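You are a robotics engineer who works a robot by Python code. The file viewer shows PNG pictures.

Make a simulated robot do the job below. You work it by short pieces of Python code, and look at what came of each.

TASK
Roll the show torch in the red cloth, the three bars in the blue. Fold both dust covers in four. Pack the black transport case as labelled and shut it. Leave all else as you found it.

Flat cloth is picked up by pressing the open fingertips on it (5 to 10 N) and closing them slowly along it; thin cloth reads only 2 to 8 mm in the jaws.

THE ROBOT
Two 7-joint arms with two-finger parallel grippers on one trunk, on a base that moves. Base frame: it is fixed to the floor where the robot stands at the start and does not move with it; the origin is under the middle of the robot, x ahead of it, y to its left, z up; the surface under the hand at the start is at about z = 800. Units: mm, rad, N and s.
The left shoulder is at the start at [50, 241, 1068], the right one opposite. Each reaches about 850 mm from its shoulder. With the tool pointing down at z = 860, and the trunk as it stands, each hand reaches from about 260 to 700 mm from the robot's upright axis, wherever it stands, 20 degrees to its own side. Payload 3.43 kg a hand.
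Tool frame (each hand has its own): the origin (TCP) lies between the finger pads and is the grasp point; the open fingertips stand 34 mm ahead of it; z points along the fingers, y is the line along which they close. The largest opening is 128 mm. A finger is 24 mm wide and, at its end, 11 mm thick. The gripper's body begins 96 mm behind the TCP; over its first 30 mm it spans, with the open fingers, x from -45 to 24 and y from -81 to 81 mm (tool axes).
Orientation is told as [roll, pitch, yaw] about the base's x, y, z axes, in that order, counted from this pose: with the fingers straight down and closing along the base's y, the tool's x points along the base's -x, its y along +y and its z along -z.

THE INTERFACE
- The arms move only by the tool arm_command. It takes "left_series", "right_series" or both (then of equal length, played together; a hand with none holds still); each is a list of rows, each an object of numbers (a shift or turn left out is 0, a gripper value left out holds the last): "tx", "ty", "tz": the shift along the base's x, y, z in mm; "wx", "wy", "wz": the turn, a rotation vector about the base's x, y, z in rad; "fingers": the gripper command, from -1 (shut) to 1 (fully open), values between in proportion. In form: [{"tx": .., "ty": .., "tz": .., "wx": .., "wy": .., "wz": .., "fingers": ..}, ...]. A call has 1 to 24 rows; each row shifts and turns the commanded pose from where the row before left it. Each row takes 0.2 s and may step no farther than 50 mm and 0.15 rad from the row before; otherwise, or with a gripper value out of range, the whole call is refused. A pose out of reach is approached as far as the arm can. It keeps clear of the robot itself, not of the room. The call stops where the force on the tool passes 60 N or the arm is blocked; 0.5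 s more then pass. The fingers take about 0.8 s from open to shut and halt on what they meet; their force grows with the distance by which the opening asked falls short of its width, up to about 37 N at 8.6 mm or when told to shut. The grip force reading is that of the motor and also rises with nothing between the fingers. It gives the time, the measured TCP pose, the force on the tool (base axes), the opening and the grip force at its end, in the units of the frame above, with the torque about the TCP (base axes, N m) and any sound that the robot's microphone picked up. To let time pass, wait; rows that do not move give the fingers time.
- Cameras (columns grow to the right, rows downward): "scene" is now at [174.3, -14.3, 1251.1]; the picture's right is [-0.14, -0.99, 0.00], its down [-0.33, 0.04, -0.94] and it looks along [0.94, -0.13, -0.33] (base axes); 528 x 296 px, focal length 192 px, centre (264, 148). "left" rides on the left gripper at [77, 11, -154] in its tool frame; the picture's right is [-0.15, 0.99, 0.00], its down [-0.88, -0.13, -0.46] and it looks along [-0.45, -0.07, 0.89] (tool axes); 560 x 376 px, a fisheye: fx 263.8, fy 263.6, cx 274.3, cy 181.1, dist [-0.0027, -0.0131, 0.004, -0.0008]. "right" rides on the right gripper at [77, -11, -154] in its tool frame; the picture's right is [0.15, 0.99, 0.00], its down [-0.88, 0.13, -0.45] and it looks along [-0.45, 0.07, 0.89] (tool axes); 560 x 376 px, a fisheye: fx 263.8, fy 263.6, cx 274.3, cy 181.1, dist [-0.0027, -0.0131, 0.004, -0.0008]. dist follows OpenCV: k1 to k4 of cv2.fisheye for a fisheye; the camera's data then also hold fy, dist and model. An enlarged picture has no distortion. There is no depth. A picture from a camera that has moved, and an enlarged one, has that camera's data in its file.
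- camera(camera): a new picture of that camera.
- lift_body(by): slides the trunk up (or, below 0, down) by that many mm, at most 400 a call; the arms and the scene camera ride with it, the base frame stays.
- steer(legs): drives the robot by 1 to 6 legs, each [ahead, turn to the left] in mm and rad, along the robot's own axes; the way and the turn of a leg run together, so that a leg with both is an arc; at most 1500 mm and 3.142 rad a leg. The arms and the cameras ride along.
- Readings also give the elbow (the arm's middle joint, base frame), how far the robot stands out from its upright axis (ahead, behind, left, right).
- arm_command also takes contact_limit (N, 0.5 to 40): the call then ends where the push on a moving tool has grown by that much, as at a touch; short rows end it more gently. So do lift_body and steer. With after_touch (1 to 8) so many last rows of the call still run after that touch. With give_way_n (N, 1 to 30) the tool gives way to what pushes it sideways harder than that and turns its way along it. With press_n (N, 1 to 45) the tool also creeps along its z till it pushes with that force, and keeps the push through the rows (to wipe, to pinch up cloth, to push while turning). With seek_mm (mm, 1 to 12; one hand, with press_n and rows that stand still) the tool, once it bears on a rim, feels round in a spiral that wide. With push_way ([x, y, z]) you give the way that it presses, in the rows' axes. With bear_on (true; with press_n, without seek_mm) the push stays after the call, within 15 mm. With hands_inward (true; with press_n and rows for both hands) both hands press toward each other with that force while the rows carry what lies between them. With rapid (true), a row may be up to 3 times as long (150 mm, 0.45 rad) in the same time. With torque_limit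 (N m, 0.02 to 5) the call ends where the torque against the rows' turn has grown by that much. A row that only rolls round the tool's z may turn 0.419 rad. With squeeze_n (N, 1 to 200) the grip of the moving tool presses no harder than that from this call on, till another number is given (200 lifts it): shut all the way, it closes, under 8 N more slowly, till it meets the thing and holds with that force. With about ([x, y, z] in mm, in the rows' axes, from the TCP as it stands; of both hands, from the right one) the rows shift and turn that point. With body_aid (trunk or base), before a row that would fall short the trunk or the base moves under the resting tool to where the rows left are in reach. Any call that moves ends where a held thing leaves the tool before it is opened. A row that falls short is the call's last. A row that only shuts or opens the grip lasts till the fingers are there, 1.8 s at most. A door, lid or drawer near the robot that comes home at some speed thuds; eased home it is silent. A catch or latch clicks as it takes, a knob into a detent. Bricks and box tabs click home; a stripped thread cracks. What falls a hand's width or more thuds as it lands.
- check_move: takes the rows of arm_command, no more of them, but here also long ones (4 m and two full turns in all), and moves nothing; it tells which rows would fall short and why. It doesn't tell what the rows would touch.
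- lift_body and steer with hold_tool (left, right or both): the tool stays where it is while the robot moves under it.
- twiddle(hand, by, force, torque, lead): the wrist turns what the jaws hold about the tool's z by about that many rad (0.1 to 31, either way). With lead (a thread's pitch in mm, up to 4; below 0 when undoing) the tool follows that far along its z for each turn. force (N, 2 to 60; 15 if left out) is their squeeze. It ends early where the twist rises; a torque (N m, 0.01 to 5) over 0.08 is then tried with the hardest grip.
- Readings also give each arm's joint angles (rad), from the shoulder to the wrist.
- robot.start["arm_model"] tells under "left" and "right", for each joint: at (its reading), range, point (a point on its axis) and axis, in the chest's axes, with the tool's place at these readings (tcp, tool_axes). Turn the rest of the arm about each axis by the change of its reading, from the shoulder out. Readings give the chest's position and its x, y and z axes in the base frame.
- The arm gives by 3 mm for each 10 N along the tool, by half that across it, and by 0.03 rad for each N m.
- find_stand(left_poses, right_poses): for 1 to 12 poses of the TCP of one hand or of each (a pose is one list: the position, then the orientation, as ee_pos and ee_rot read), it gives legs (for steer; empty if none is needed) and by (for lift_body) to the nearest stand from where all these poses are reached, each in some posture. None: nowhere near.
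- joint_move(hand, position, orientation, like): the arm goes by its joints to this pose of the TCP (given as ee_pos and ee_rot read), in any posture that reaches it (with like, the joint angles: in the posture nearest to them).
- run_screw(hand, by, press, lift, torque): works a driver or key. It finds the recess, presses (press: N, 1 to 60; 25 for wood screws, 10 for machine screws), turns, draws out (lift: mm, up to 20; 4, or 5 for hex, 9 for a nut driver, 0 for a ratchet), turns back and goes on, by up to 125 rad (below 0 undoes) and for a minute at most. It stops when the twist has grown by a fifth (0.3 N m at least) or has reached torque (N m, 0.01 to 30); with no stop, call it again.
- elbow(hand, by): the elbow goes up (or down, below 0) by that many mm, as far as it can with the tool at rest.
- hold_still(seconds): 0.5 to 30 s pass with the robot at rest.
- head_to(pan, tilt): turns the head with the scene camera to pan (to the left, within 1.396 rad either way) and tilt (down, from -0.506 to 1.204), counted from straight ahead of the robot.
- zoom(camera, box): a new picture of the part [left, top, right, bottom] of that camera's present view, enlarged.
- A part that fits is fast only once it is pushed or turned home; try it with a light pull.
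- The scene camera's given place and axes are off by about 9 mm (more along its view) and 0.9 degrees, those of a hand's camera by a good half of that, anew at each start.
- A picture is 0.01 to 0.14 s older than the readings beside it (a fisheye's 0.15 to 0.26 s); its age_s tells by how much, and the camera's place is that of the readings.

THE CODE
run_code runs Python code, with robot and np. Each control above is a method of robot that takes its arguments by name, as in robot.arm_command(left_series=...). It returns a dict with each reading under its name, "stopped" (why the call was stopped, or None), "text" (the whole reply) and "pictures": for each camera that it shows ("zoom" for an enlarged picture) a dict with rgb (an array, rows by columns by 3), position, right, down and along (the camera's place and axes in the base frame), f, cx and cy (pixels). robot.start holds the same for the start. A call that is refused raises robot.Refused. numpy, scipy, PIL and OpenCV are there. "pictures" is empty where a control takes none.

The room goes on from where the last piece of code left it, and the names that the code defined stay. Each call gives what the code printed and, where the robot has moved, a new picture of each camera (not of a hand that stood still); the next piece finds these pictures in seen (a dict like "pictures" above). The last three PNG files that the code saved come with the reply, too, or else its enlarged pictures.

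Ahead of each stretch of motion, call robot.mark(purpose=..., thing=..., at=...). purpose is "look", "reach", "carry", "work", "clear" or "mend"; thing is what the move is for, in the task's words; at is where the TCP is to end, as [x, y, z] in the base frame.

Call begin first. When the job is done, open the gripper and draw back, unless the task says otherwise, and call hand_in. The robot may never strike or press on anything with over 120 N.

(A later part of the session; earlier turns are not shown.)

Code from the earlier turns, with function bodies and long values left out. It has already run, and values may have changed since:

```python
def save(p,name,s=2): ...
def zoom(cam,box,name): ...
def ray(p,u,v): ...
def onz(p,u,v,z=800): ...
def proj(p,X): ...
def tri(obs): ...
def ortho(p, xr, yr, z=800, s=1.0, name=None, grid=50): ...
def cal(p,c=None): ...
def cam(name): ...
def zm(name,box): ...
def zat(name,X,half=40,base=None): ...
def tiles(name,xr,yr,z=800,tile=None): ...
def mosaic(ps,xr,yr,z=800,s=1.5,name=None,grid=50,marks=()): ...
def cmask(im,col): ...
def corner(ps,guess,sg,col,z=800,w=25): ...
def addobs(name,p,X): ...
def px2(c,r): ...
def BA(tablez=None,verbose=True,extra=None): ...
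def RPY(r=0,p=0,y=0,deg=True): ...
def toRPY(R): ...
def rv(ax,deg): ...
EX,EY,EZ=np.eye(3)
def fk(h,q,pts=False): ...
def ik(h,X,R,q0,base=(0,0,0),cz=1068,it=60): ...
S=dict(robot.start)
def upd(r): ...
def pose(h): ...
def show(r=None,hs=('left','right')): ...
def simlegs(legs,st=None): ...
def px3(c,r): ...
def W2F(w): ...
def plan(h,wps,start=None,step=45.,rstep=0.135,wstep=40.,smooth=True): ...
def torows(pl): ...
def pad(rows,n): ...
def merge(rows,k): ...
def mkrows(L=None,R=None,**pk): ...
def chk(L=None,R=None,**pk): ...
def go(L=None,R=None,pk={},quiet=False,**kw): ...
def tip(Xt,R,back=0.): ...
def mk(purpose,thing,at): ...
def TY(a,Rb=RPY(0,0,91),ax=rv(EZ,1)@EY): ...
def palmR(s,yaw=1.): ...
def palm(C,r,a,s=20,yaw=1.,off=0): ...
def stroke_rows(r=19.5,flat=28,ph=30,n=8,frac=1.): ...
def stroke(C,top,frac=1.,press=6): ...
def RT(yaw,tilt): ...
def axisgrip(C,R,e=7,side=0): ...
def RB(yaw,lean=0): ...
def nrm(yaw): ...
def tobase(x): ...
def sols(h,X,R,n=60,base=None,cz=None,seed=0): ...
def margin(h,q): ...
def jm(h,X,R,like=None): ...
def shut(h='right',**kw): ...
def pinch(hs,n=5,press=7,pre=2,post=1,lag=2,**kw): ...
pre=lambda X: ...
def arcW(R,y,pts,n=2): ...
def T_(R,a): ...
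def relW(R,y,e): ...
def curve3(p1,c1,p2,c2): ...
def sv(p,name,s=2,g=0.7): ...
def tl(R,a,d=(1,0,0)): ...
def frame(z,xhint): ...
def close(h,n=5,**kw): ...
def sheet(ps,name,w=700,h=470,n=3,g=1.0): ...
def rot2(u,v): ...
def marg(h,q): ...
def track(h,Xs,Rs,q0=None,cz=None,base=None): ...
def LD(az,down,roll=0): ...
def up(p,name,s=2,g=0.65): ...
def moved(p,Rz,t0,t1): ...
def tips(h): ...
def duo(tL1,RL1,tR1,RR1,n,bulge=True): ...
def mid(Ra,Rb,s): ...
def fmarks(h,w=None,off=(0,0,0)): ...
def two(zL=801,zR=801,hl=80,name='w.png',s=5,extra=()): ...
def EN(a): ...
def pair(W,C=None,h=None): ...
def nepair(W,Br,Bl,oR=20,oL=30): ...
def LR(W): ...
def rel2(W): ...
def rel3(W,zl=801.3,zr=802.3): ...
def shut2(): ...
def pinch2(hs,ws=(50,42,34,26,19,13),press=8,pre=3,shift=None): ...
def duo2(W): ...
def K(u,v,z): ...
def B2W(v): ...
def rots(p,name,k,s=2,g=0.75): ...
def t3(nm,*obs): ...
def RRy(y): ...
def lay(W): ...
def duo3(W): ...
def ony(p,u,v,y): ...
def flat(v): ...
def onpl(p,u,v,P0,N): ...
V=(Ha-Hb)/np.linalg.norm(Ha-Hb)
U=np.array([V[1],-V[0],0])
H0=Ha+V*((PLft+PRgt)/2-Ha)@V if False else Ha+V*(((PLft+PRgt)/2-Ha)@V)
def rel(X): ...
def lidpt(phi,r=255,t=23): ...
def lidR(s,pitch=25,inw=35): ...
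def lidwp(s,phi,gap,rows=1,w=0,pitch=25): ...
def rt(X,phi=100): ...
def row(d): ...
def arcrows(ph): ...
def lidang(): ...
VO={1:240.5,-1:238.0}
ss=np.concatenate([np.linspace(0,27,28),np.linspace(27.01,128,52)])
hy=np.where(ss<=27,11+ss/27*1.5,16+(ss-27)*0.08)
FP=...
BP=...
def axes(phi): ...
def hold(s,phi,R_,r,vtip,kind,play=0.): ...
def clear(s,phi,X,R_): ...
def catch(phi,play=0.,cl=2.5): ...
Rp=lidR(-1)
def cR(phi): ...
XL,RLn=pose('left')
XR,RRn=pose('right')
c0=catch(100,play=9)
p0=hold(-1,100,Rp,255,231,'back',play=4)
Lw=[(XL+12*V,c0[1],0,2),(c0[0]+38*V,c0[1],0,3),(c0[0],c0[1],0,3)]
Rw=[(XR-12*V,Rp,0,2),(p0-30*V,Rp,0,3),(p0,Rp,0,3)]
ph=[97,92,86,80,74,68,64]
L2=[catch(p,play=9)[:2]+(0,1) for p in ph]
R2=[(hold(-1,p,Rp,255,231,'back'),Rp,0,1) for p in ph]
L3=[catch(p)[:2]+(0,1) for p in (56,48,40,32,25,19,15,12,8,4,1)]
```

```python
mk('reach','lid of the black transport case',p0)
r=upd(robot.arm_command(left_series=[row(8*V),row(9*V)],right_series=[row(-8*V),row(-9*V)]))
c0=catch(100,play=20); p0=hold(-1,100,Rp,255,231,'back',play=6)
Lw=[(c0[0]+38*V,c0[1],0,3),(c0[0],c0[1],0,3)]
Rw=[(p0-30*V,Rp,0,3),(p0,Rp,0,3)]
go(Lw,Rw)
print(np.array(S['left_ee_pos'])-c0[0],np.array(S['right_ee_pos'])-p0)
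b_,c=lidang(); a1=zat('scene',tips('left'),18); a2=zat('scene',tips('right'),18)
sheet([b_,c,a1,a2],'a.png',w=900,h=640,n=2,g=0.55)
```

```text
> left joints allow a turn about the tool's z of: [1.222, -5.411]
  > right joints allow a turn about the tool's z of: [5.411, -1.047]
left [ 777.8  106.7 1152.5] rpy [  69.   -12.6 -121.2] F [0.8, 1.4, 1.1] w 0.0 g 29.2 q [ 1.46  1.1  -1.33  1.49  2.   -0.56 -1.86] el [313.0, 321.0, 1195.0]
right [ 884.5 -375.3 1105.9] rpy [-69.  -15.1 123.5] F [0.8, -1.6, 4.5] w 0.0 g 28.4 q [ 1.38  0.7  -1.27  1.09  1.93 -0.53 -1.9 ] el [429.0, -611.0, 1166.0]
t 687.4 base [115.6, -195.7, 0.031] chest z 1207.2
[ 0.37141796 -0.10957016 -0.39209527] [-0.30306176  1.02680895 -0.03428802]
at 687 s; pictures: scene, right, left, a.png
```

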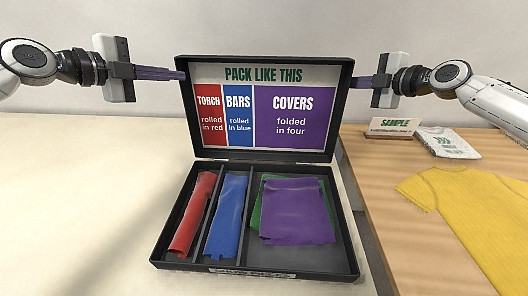

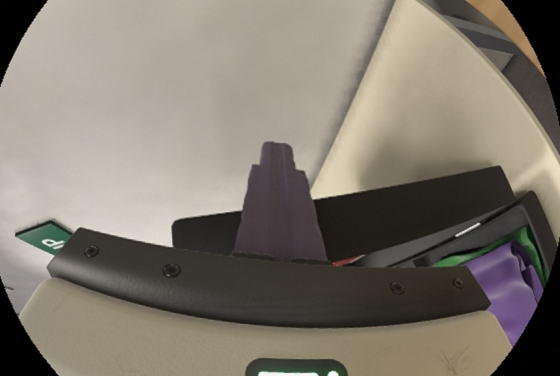

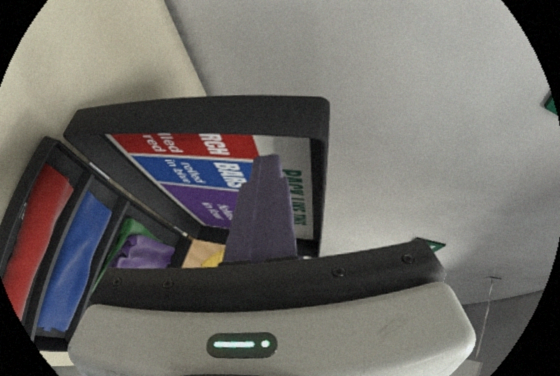

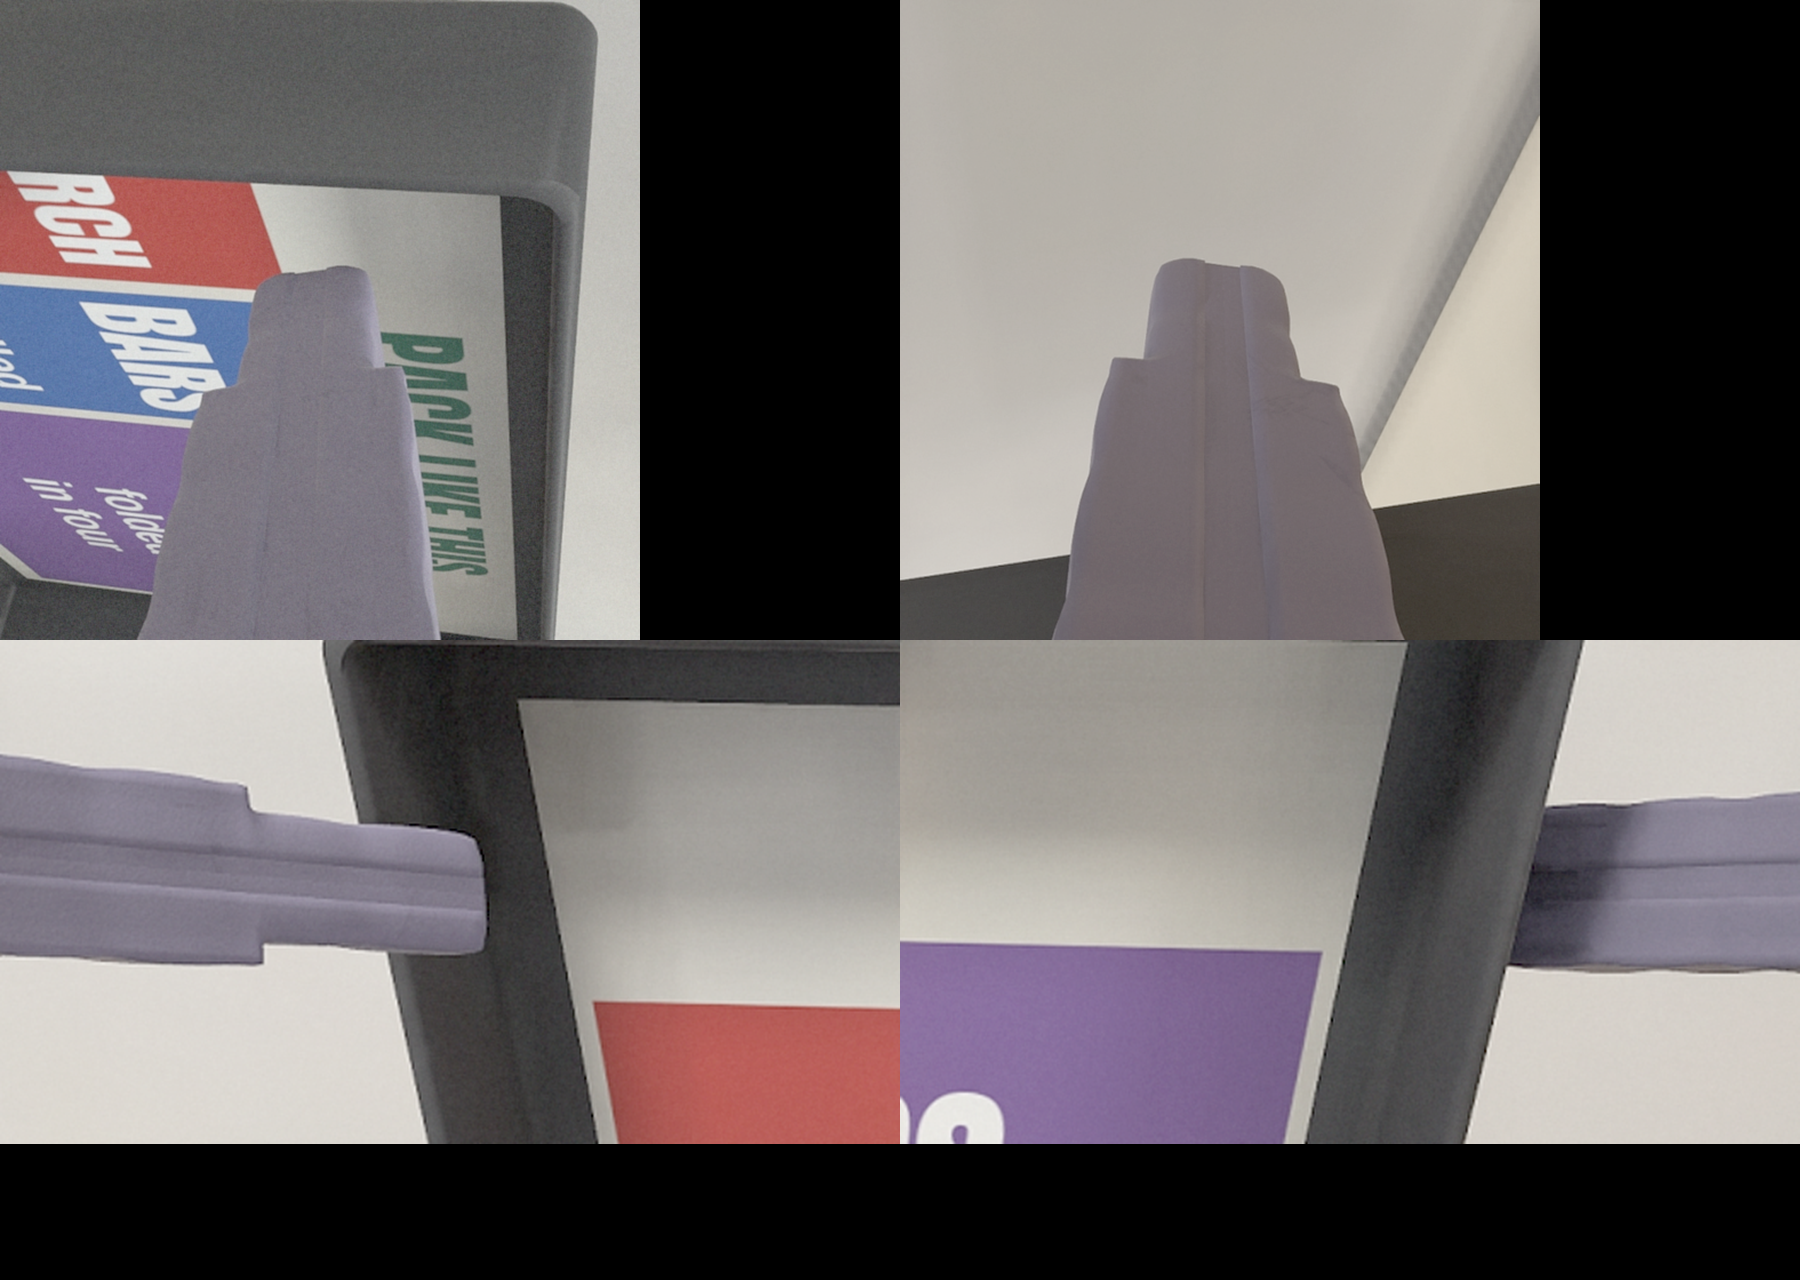

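```python
mk('work','lid of the black transport case',catch(0.6,cl=1.5)[0])
L2=[catch(p,play=pl_)[:2]+(0,1) for p,pl_ in ((99,17),(96.5,12),(94,10))]; R2=[(hold(-1,p,Rp,255,231,'back'),Rp,0,1) for p in (99,96.5,94)]
r=go(L2,R2,contact_limit=16)
b_,c=lidang(); sheet([b_,c],'a.png',w=700,h=700,n=2,g=0.55)
```

```text
> left joints allow a turn about the tool's z of: [1.222, -5.411]
  > right joints allow a turn about the tool's z of: [5.236, -1.222]
left [ 756.2  106.  1154.6] rpy [  69.3  -12.9 -121.3] F [0.0, -0.6, -0.6] w 0.0 g 28.9 q [ 1.5   1.17 -1.38  1.59  2.01 -0.53 -1.82] el [294.0, 331.0, 1201.0]
right [ 854.7 -379.  1118.3] rpy [-69.  -15.1 123.4] F [0.9, -1.6, 4.4] w 0.0 g 28.6 q [ 1.41  0.81 -1.32  1.28  1.84 -0.49 -1.74] el [408.0, -638.0, 1175.0]
t 689.1 base [115.6, -195.7, 0.031] chest z 1207.1
at 689 s; pictures: scene, right, left, a.png
```

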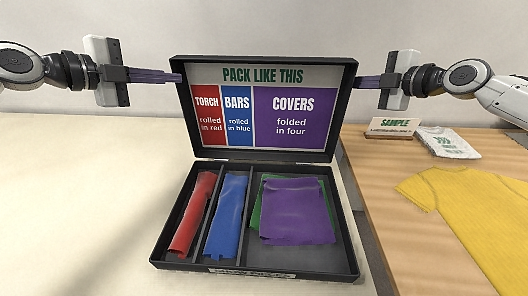

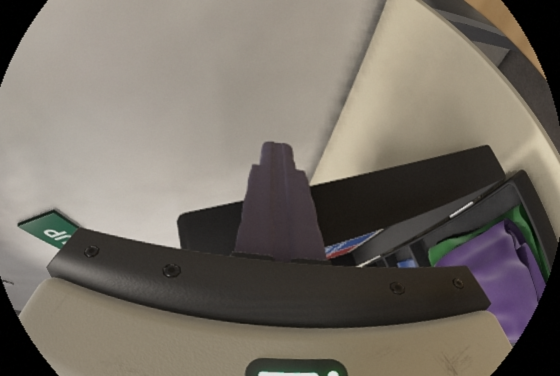

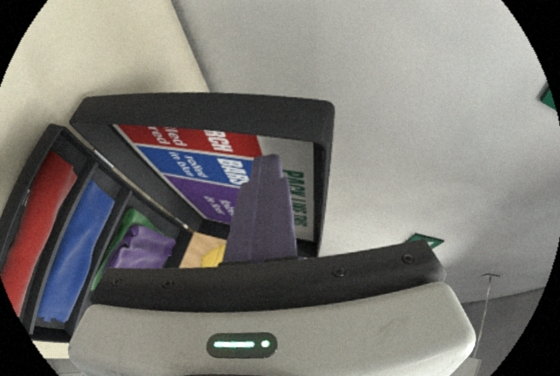

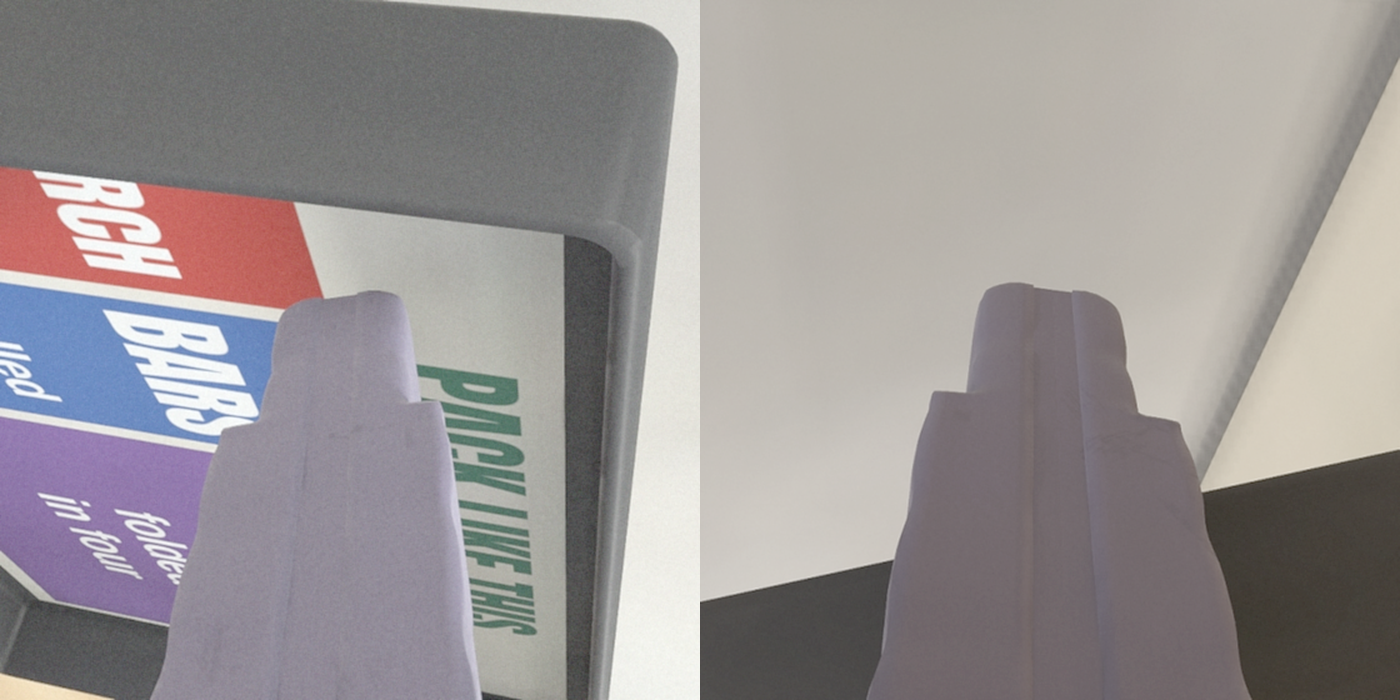

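```python
ph=[91,87,82,77,72,67,62,58]
L2=[catch(p,play=8)[:2]+(0,1) for p in ph]; R2=[(hold(-1,p,Rp,255,231,'back'),Rp,0,1) for p in ph]
r=go(L2,R2)
b_,c=lidang(); sheet([b_,c],'a.png',w=700,h=700,n=2,g=0.55)
```

```text
> left joints allow a turn about the tool's z of: [1.396, -4.538]
  > right joints allow a turn about the tool's z of: [4.014, -2.967]
left [ 579.9  103.3 1107.3] rpy [  51.7  -25.2 -118. ] F [-1.1, 0.9, 0.6] w 0.0 g 28.5 q [ 1.46  1.59 -1.35  2.07  2.05 -0.77 -1.55] el [169.1, 360.0, 1210.0]
right [ 685.3 -381.1 1126. ] rpy [-69.3 -15.5 124. ] F [-0.3, -1.1, 4.5] w 0.0 g 28.9 q [ 1.44  1.29 -1.42  2.06  1.31 -0.39 -1.03] el [290.0, -722.0, 1196.0]
t 691.2 base [115.6, -195.7, 0.031] chest z 1207.6
at 691 s; pictures: scene, right, left, a.png
```

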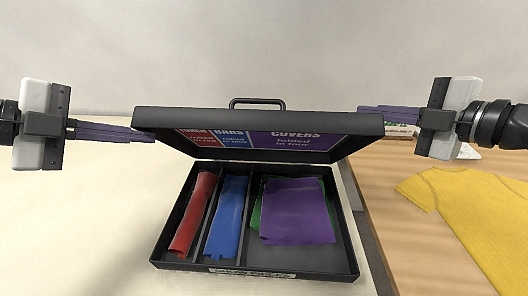

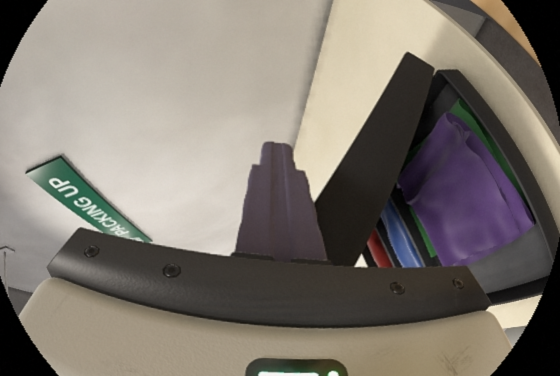

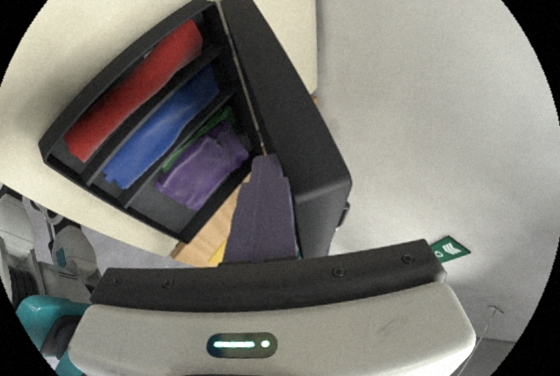

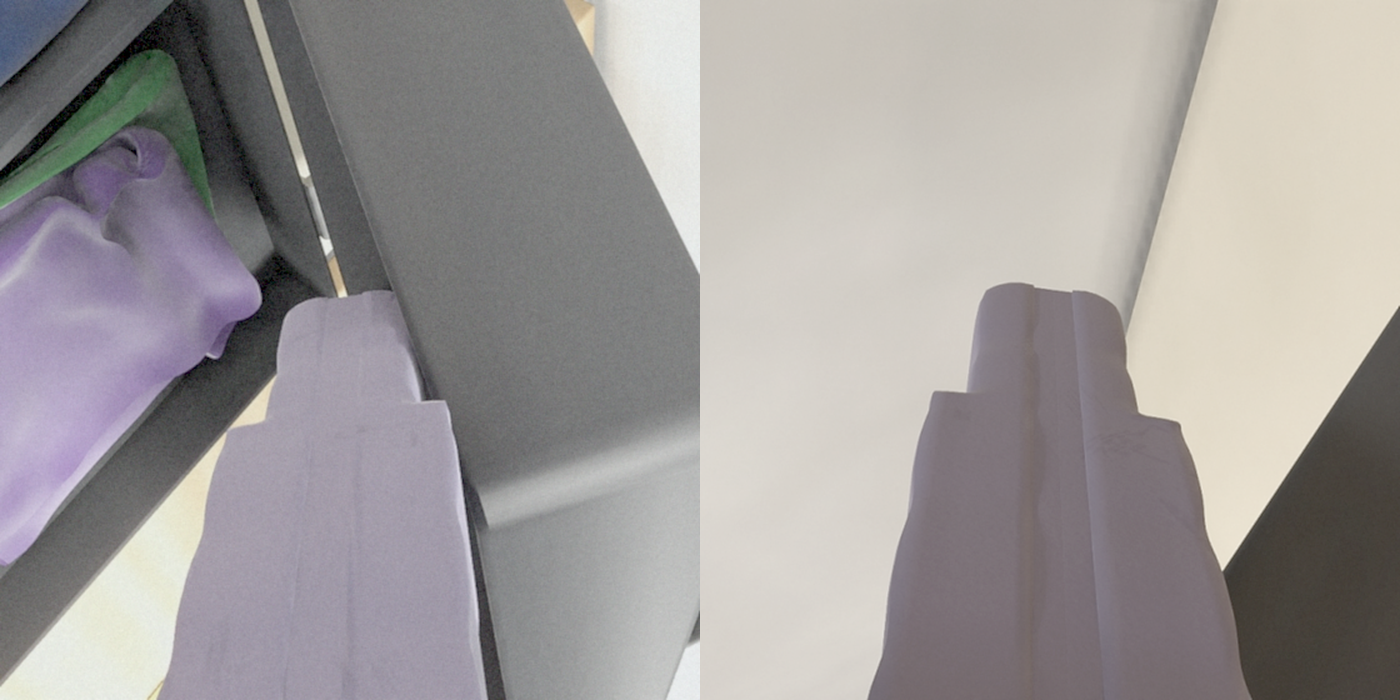

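```python
L3=[catch(p)[:2]+(0,1) for p in (54,50,45,40,35,30,25.5,21.5,18,15.5,14)]
if chk(L3):
    r=go(L3)
    b_=zat('left',tips('left'),80); a1=zat('scene',tips('left'),24); sheet([b_,a1],'a.png',w=950,h=700,n=2,g=0.55)
```

```text
11 rows (x1): every row is in reach
  > left joints allow a turn about the tool's z of: [1.396, -4.538]
left [479.  104.2 905.3] rpy [  6.8 -44.7 -94. ] F [-3.3, 3.3, -1.2] w 0.0 g 28.9 q [ 1.14  1.48 -1.56  1.86  2.27 -0.96 -1.64] el [199.0, 357.0, 1187.0]
t 693.9 base [115.6, -195.7, 0.031] chest z 1207.6
at 694 s; pictures: scene, left, a.png
```

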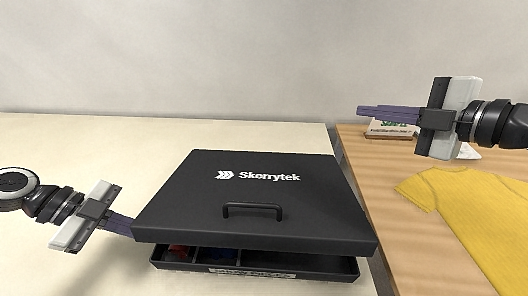

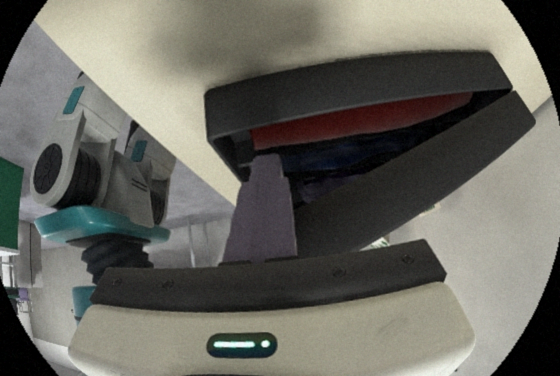

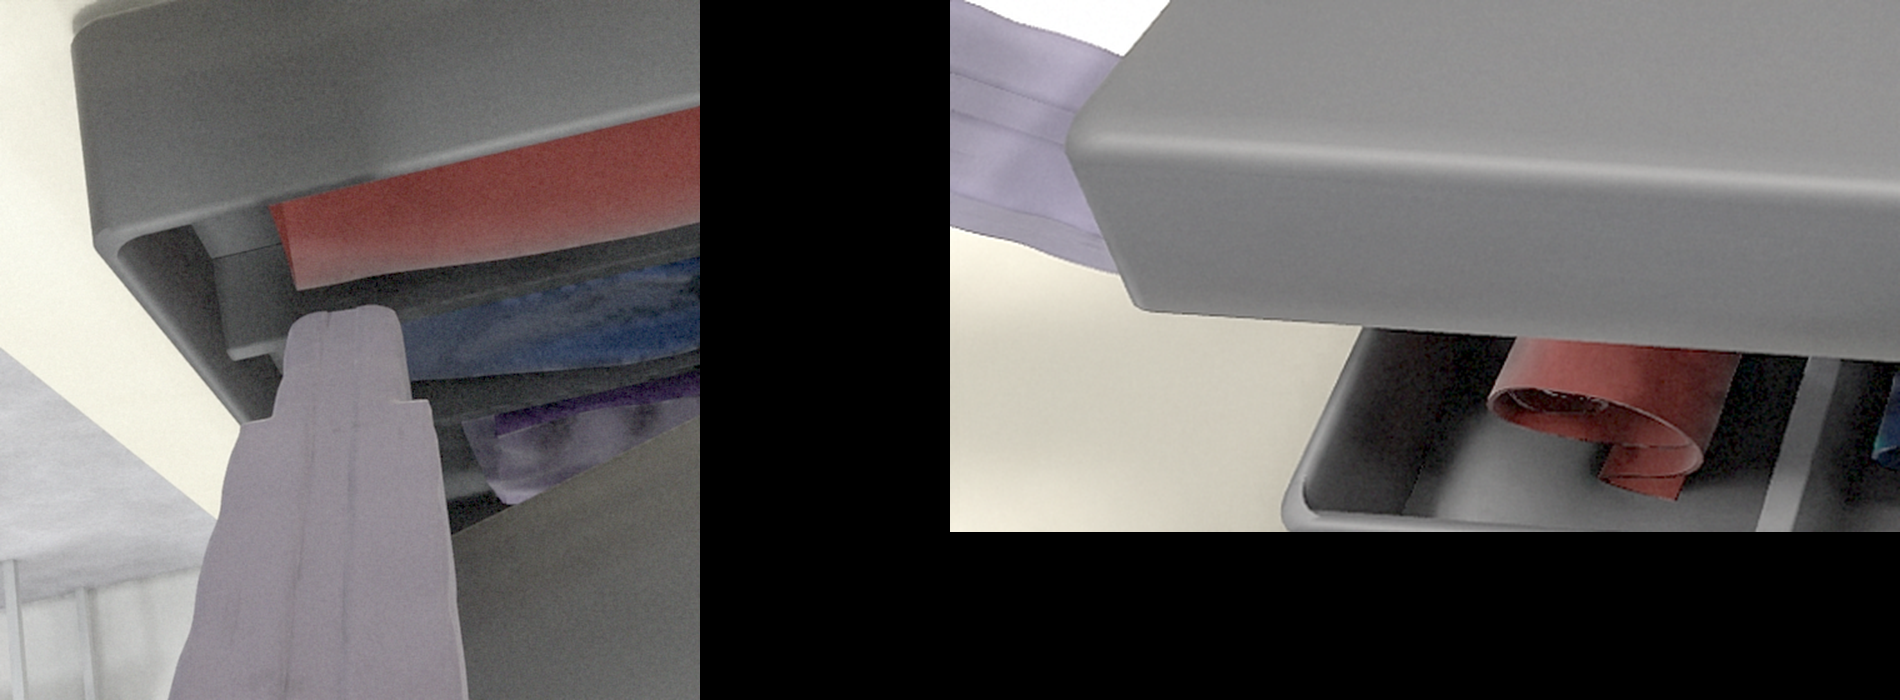

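```python
L4=[catch(p,cl=2.5)[:2]+(0,1) for p in (12.3,10.8,9.3,7.8,6.4,5.1,4,3,2.2)]+[catch(p,cl=1.5)[:2]+(0,1) for p in (1.5,1.0,0.6)]
Xe,Re=L4[-1][:2]
L4+=[(Xe+1.5*V+[0,0,-0.5],Re,0,1),(Xe+3.5*V+[0,0,-0.5],Re,0,1),(Xe+8*V,Re,0,1),(Xe+20*V+[0,0,5],Re,0,1)]
print([np.round(w[0],1).tolist() for w in L4])
r=go(L4); print([l for l in r['text'].split('\n') if 'sound' in l.lower() or 'thud' in l.lower() or 'click' in l.lower()])
b_=zat('left',[560,100,860],120); a1=zat('scene',[470,-130,860],70); sheet([b_,a1],'a.png',w=980,h=760,n=2,g=0.5)
```

```text
[[479.8, 102.8, 900.2], [479.6, 102.9, 892.9], [480.6, 111.4, 893.9], [481.0, 117.9, 892.8], [481.2, 122.4, 890.3], [481.3, 125.4, 887.5], [481.4, 128.4, 885.0], [481.5, 130.4, 882.3], [481.5, 132.4, 880.6], [481.5, 133.4, 878.0], [481.6, 134.9, 877.0], [481.6, 135.4, 875.8], [481.6, 136.9, 875.3], [481.5, 138.9, 875.3], [481.4, 143.4, 875.8], [481.0, 155.4, 880.8]]
  > left joints allow a turn about the tool's z of: [1.222, -4.712]
  > heard: thud
left [483.2 153.6 882.8] rpy [  4.6 -44.9 -92.5] F [-0.2, 2.0, -0.7] w 0.0 g 28.2 q [ 1.08  1.45 -1.54  1.66  2.35 -1.07 -1.81] el [204.0, 356.0, 1182.0]
t 697.5 base [115.6, -195.7, 0.031] chest z 1207.6
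['heard: thud']
at 697 s; pictures: scene, left, a.png
```

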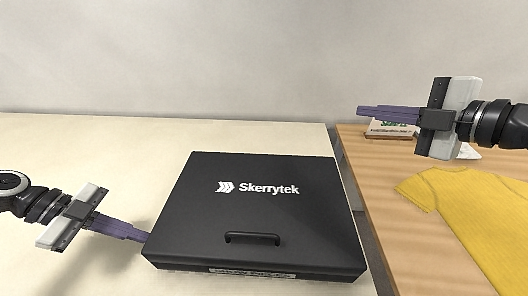

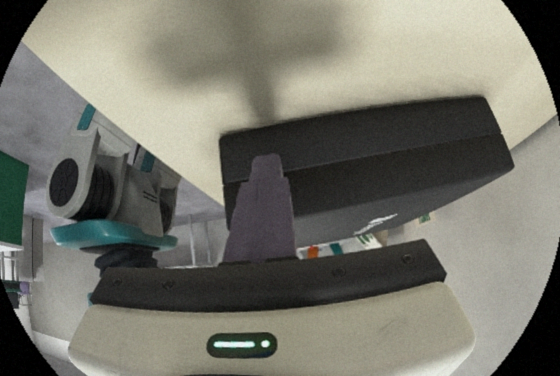

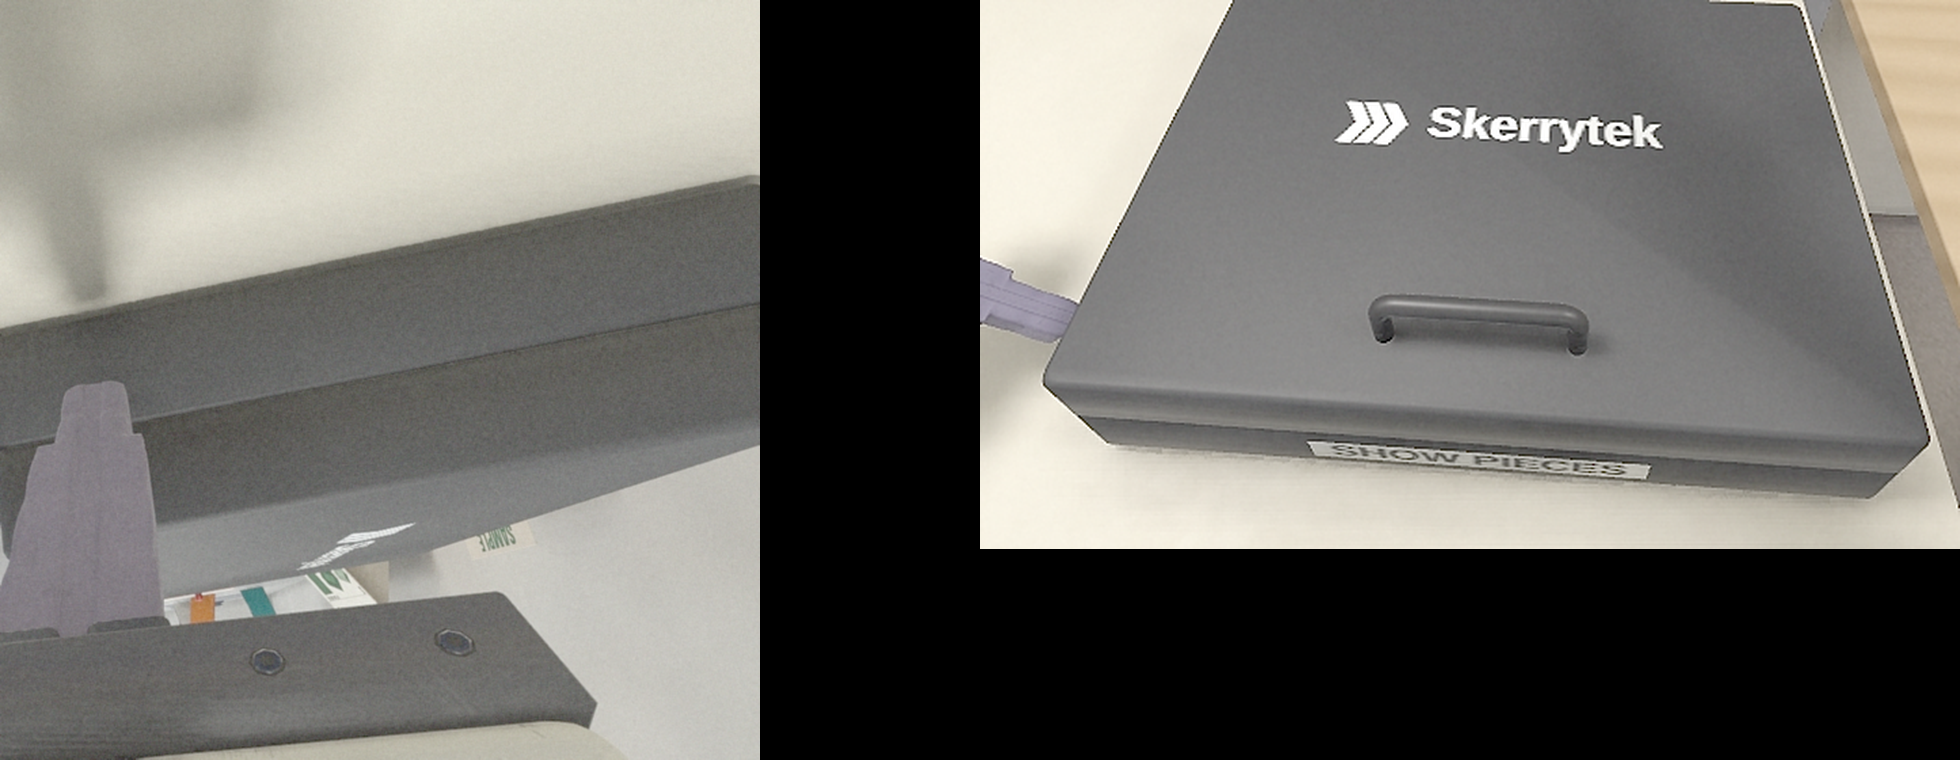

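```python
XL,RLn=pose('left'); XR,RRn=pose('right')
A=lidR(1,75,25); B=lidR(-1,55,25)
Lw=[(XL+[-3,25,45],RLn,14,2),(np.array([450,215,1030.]),A,128,5)]
Rw=[(XR+[-35,-25,5],RRn,14,2),(np.array([520,-450,1090.]),B,128,5)]
if chk(Lw,Rw):
    mk('clear','black transport case',Lw[-1][0]); go(Lw,Rw)
    mosaic(tiles('scene',(380,860),(-460,200),z=902),(380,860),(-460,200),z=902,s=1.8,name='b.png',grid=50,marks=[(437,99),(448,-376),(776,-367),(764,109)])
    a=zat('scene',[440,-130,850],55); c=zat('left',[560,100,857],90); d=zat('right',[600,-370,857],90); sheet([a,c,d],'a.png',w=900,h=620,n=2,g=0.5)
```

```text
7 rows (x1): every row is in reach
  > left joints allow a turn about the tool's z of: [1.571, -4.538]
  > right joints allow a turn about the tool's z of: [3.84, -1.92]
left [ 449.6  215.5 1030.1] rpy [ 16.6 -23.5 -96.3] F [1.1, 0.0, -1.1] w 128.1 g 0.1 q [ 1.34  1.84 -1.28  2.05  2.04 -1.27 -1.48] el [94.0, 351.0, 1228.0]
right [ 519.9 -449.7 1090.2] rpy [-37.4 -21.  105.2] F [0.3, -0.4, 3.1] w 128.1 g 0.1 q [ 1.52  1.68 -1.28  2.4   1.7  -1.   -0.93] el [173.0, -744.0, 1214.0]
t 699.5 base [115.7, -195.7, 0.031] chest z 1207.4
at 700 s; pictures: scene, right, left, b.png, a.png
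```

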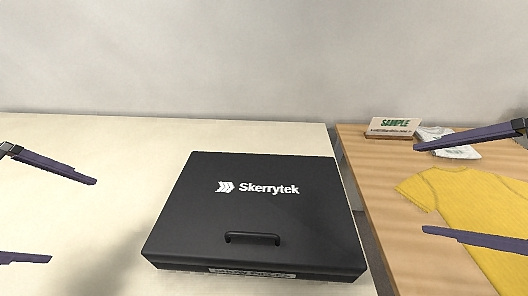

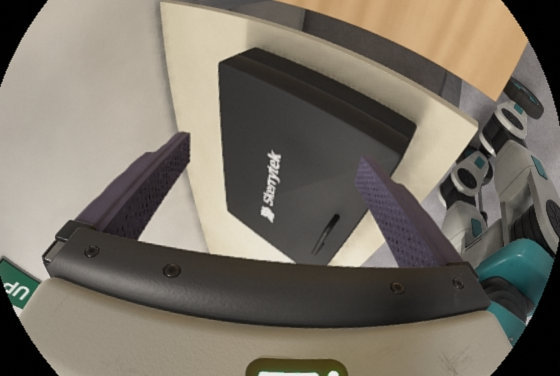

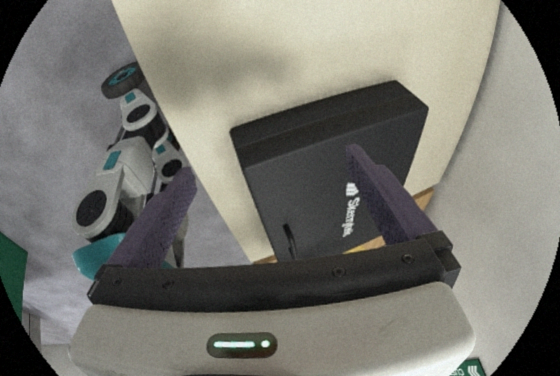

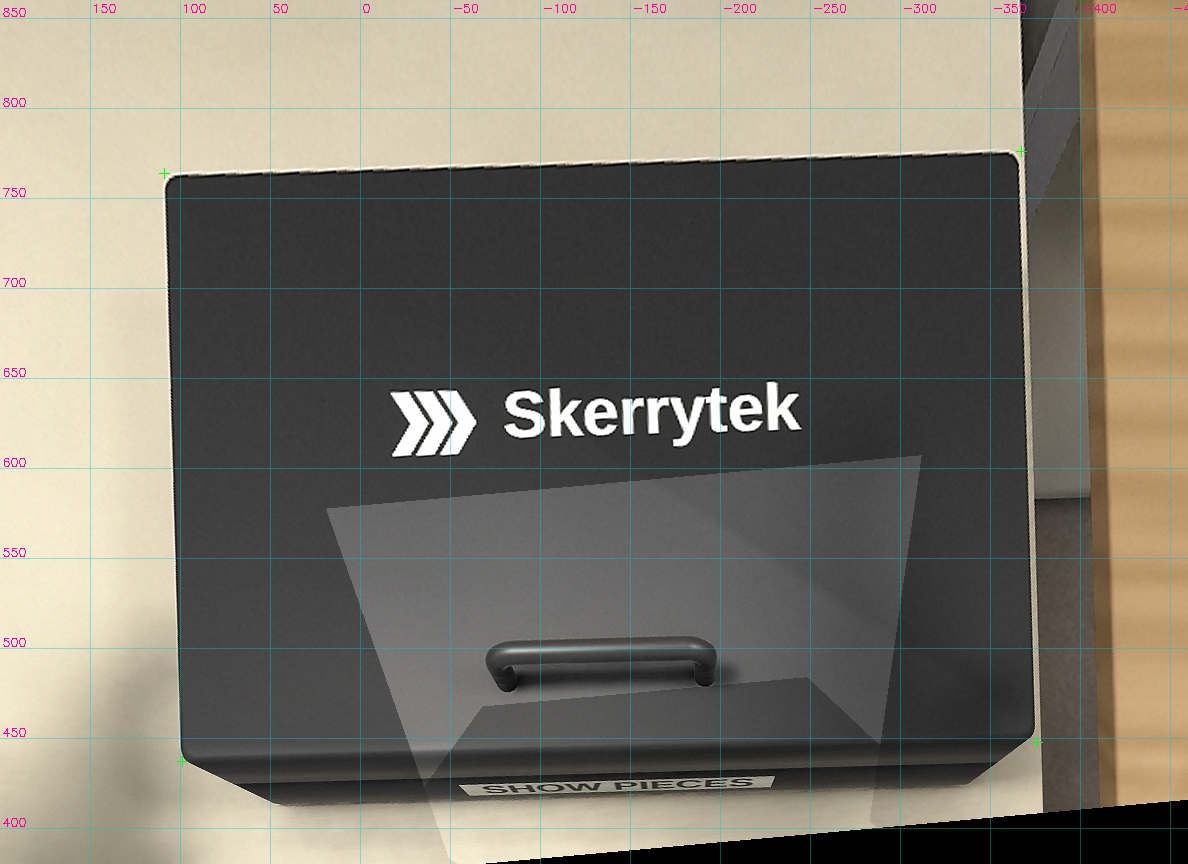

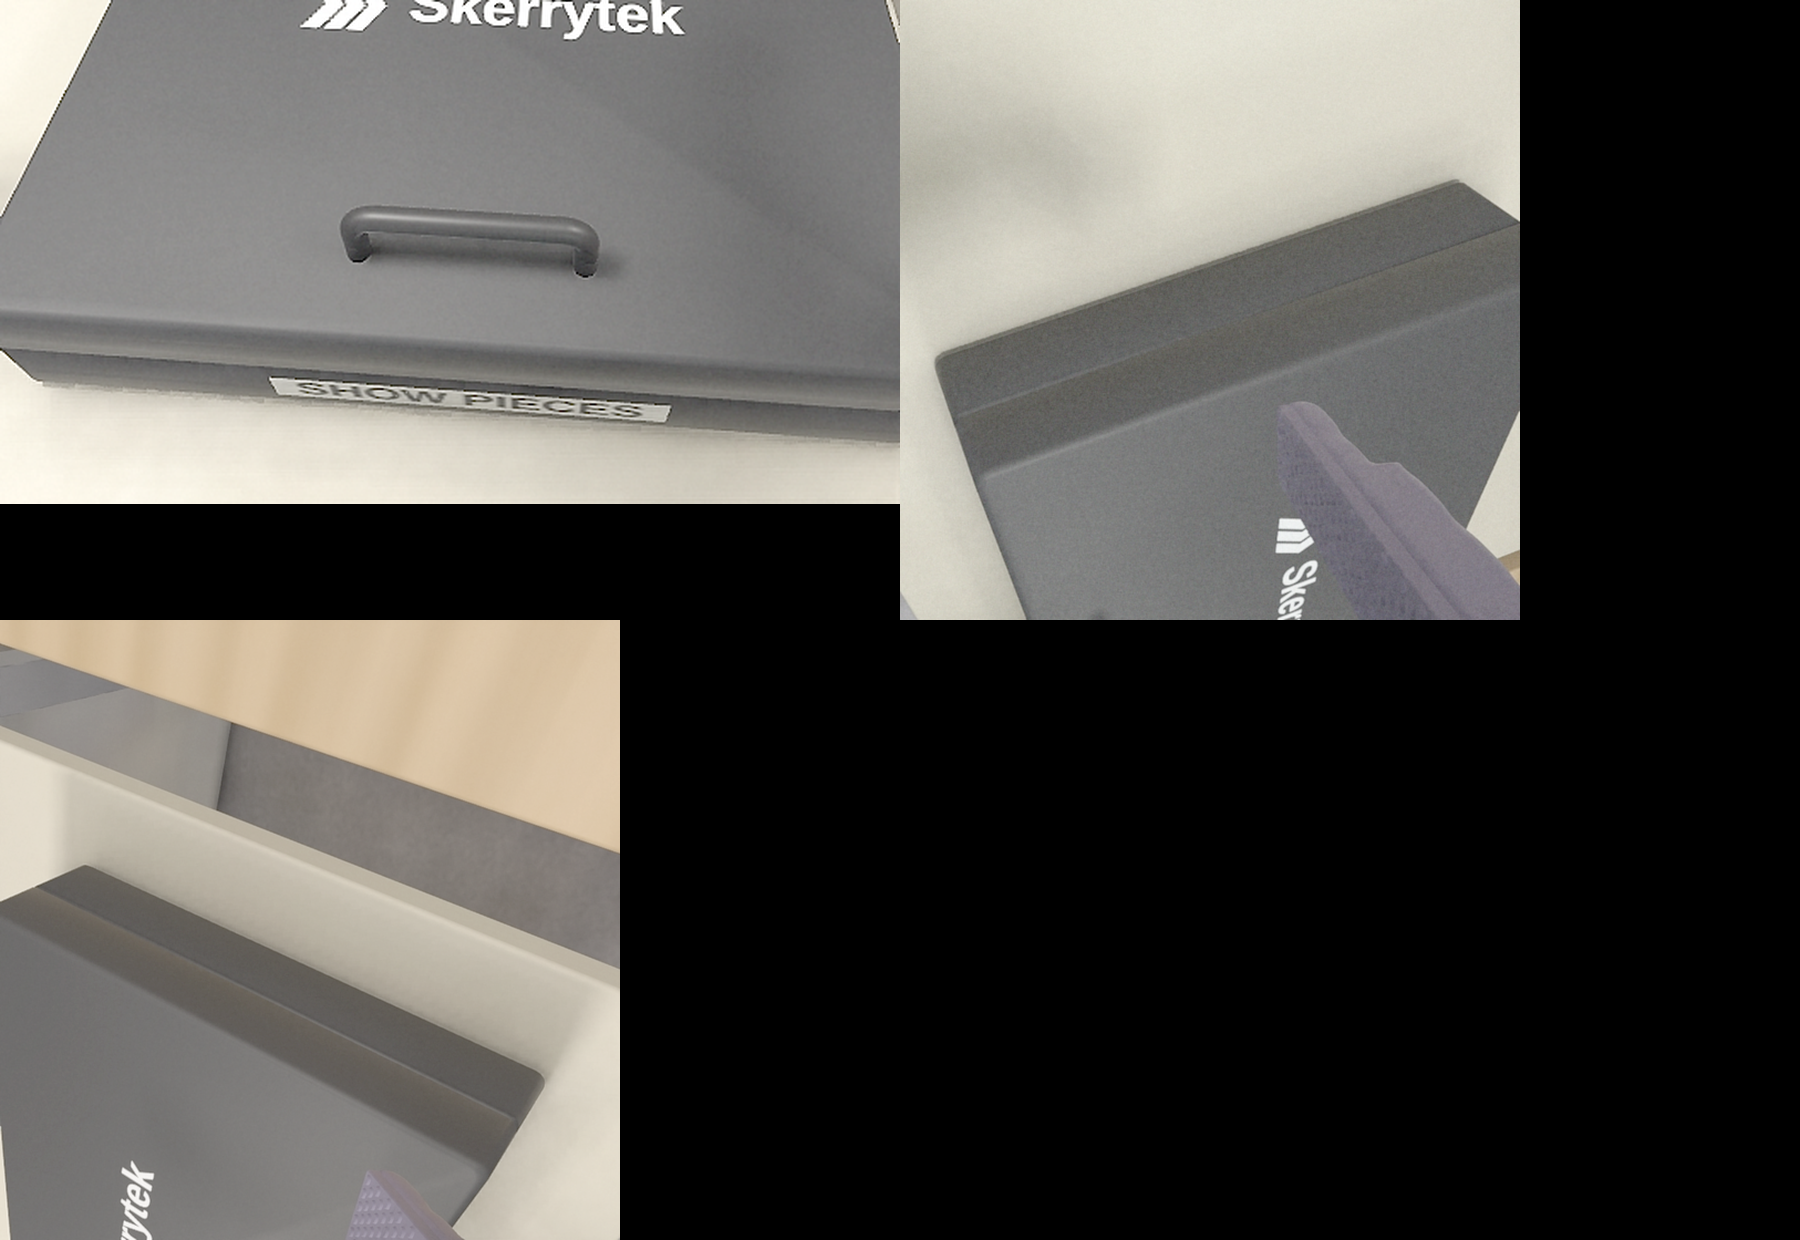

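Request:
hand_in()

```text
Handed in.
```

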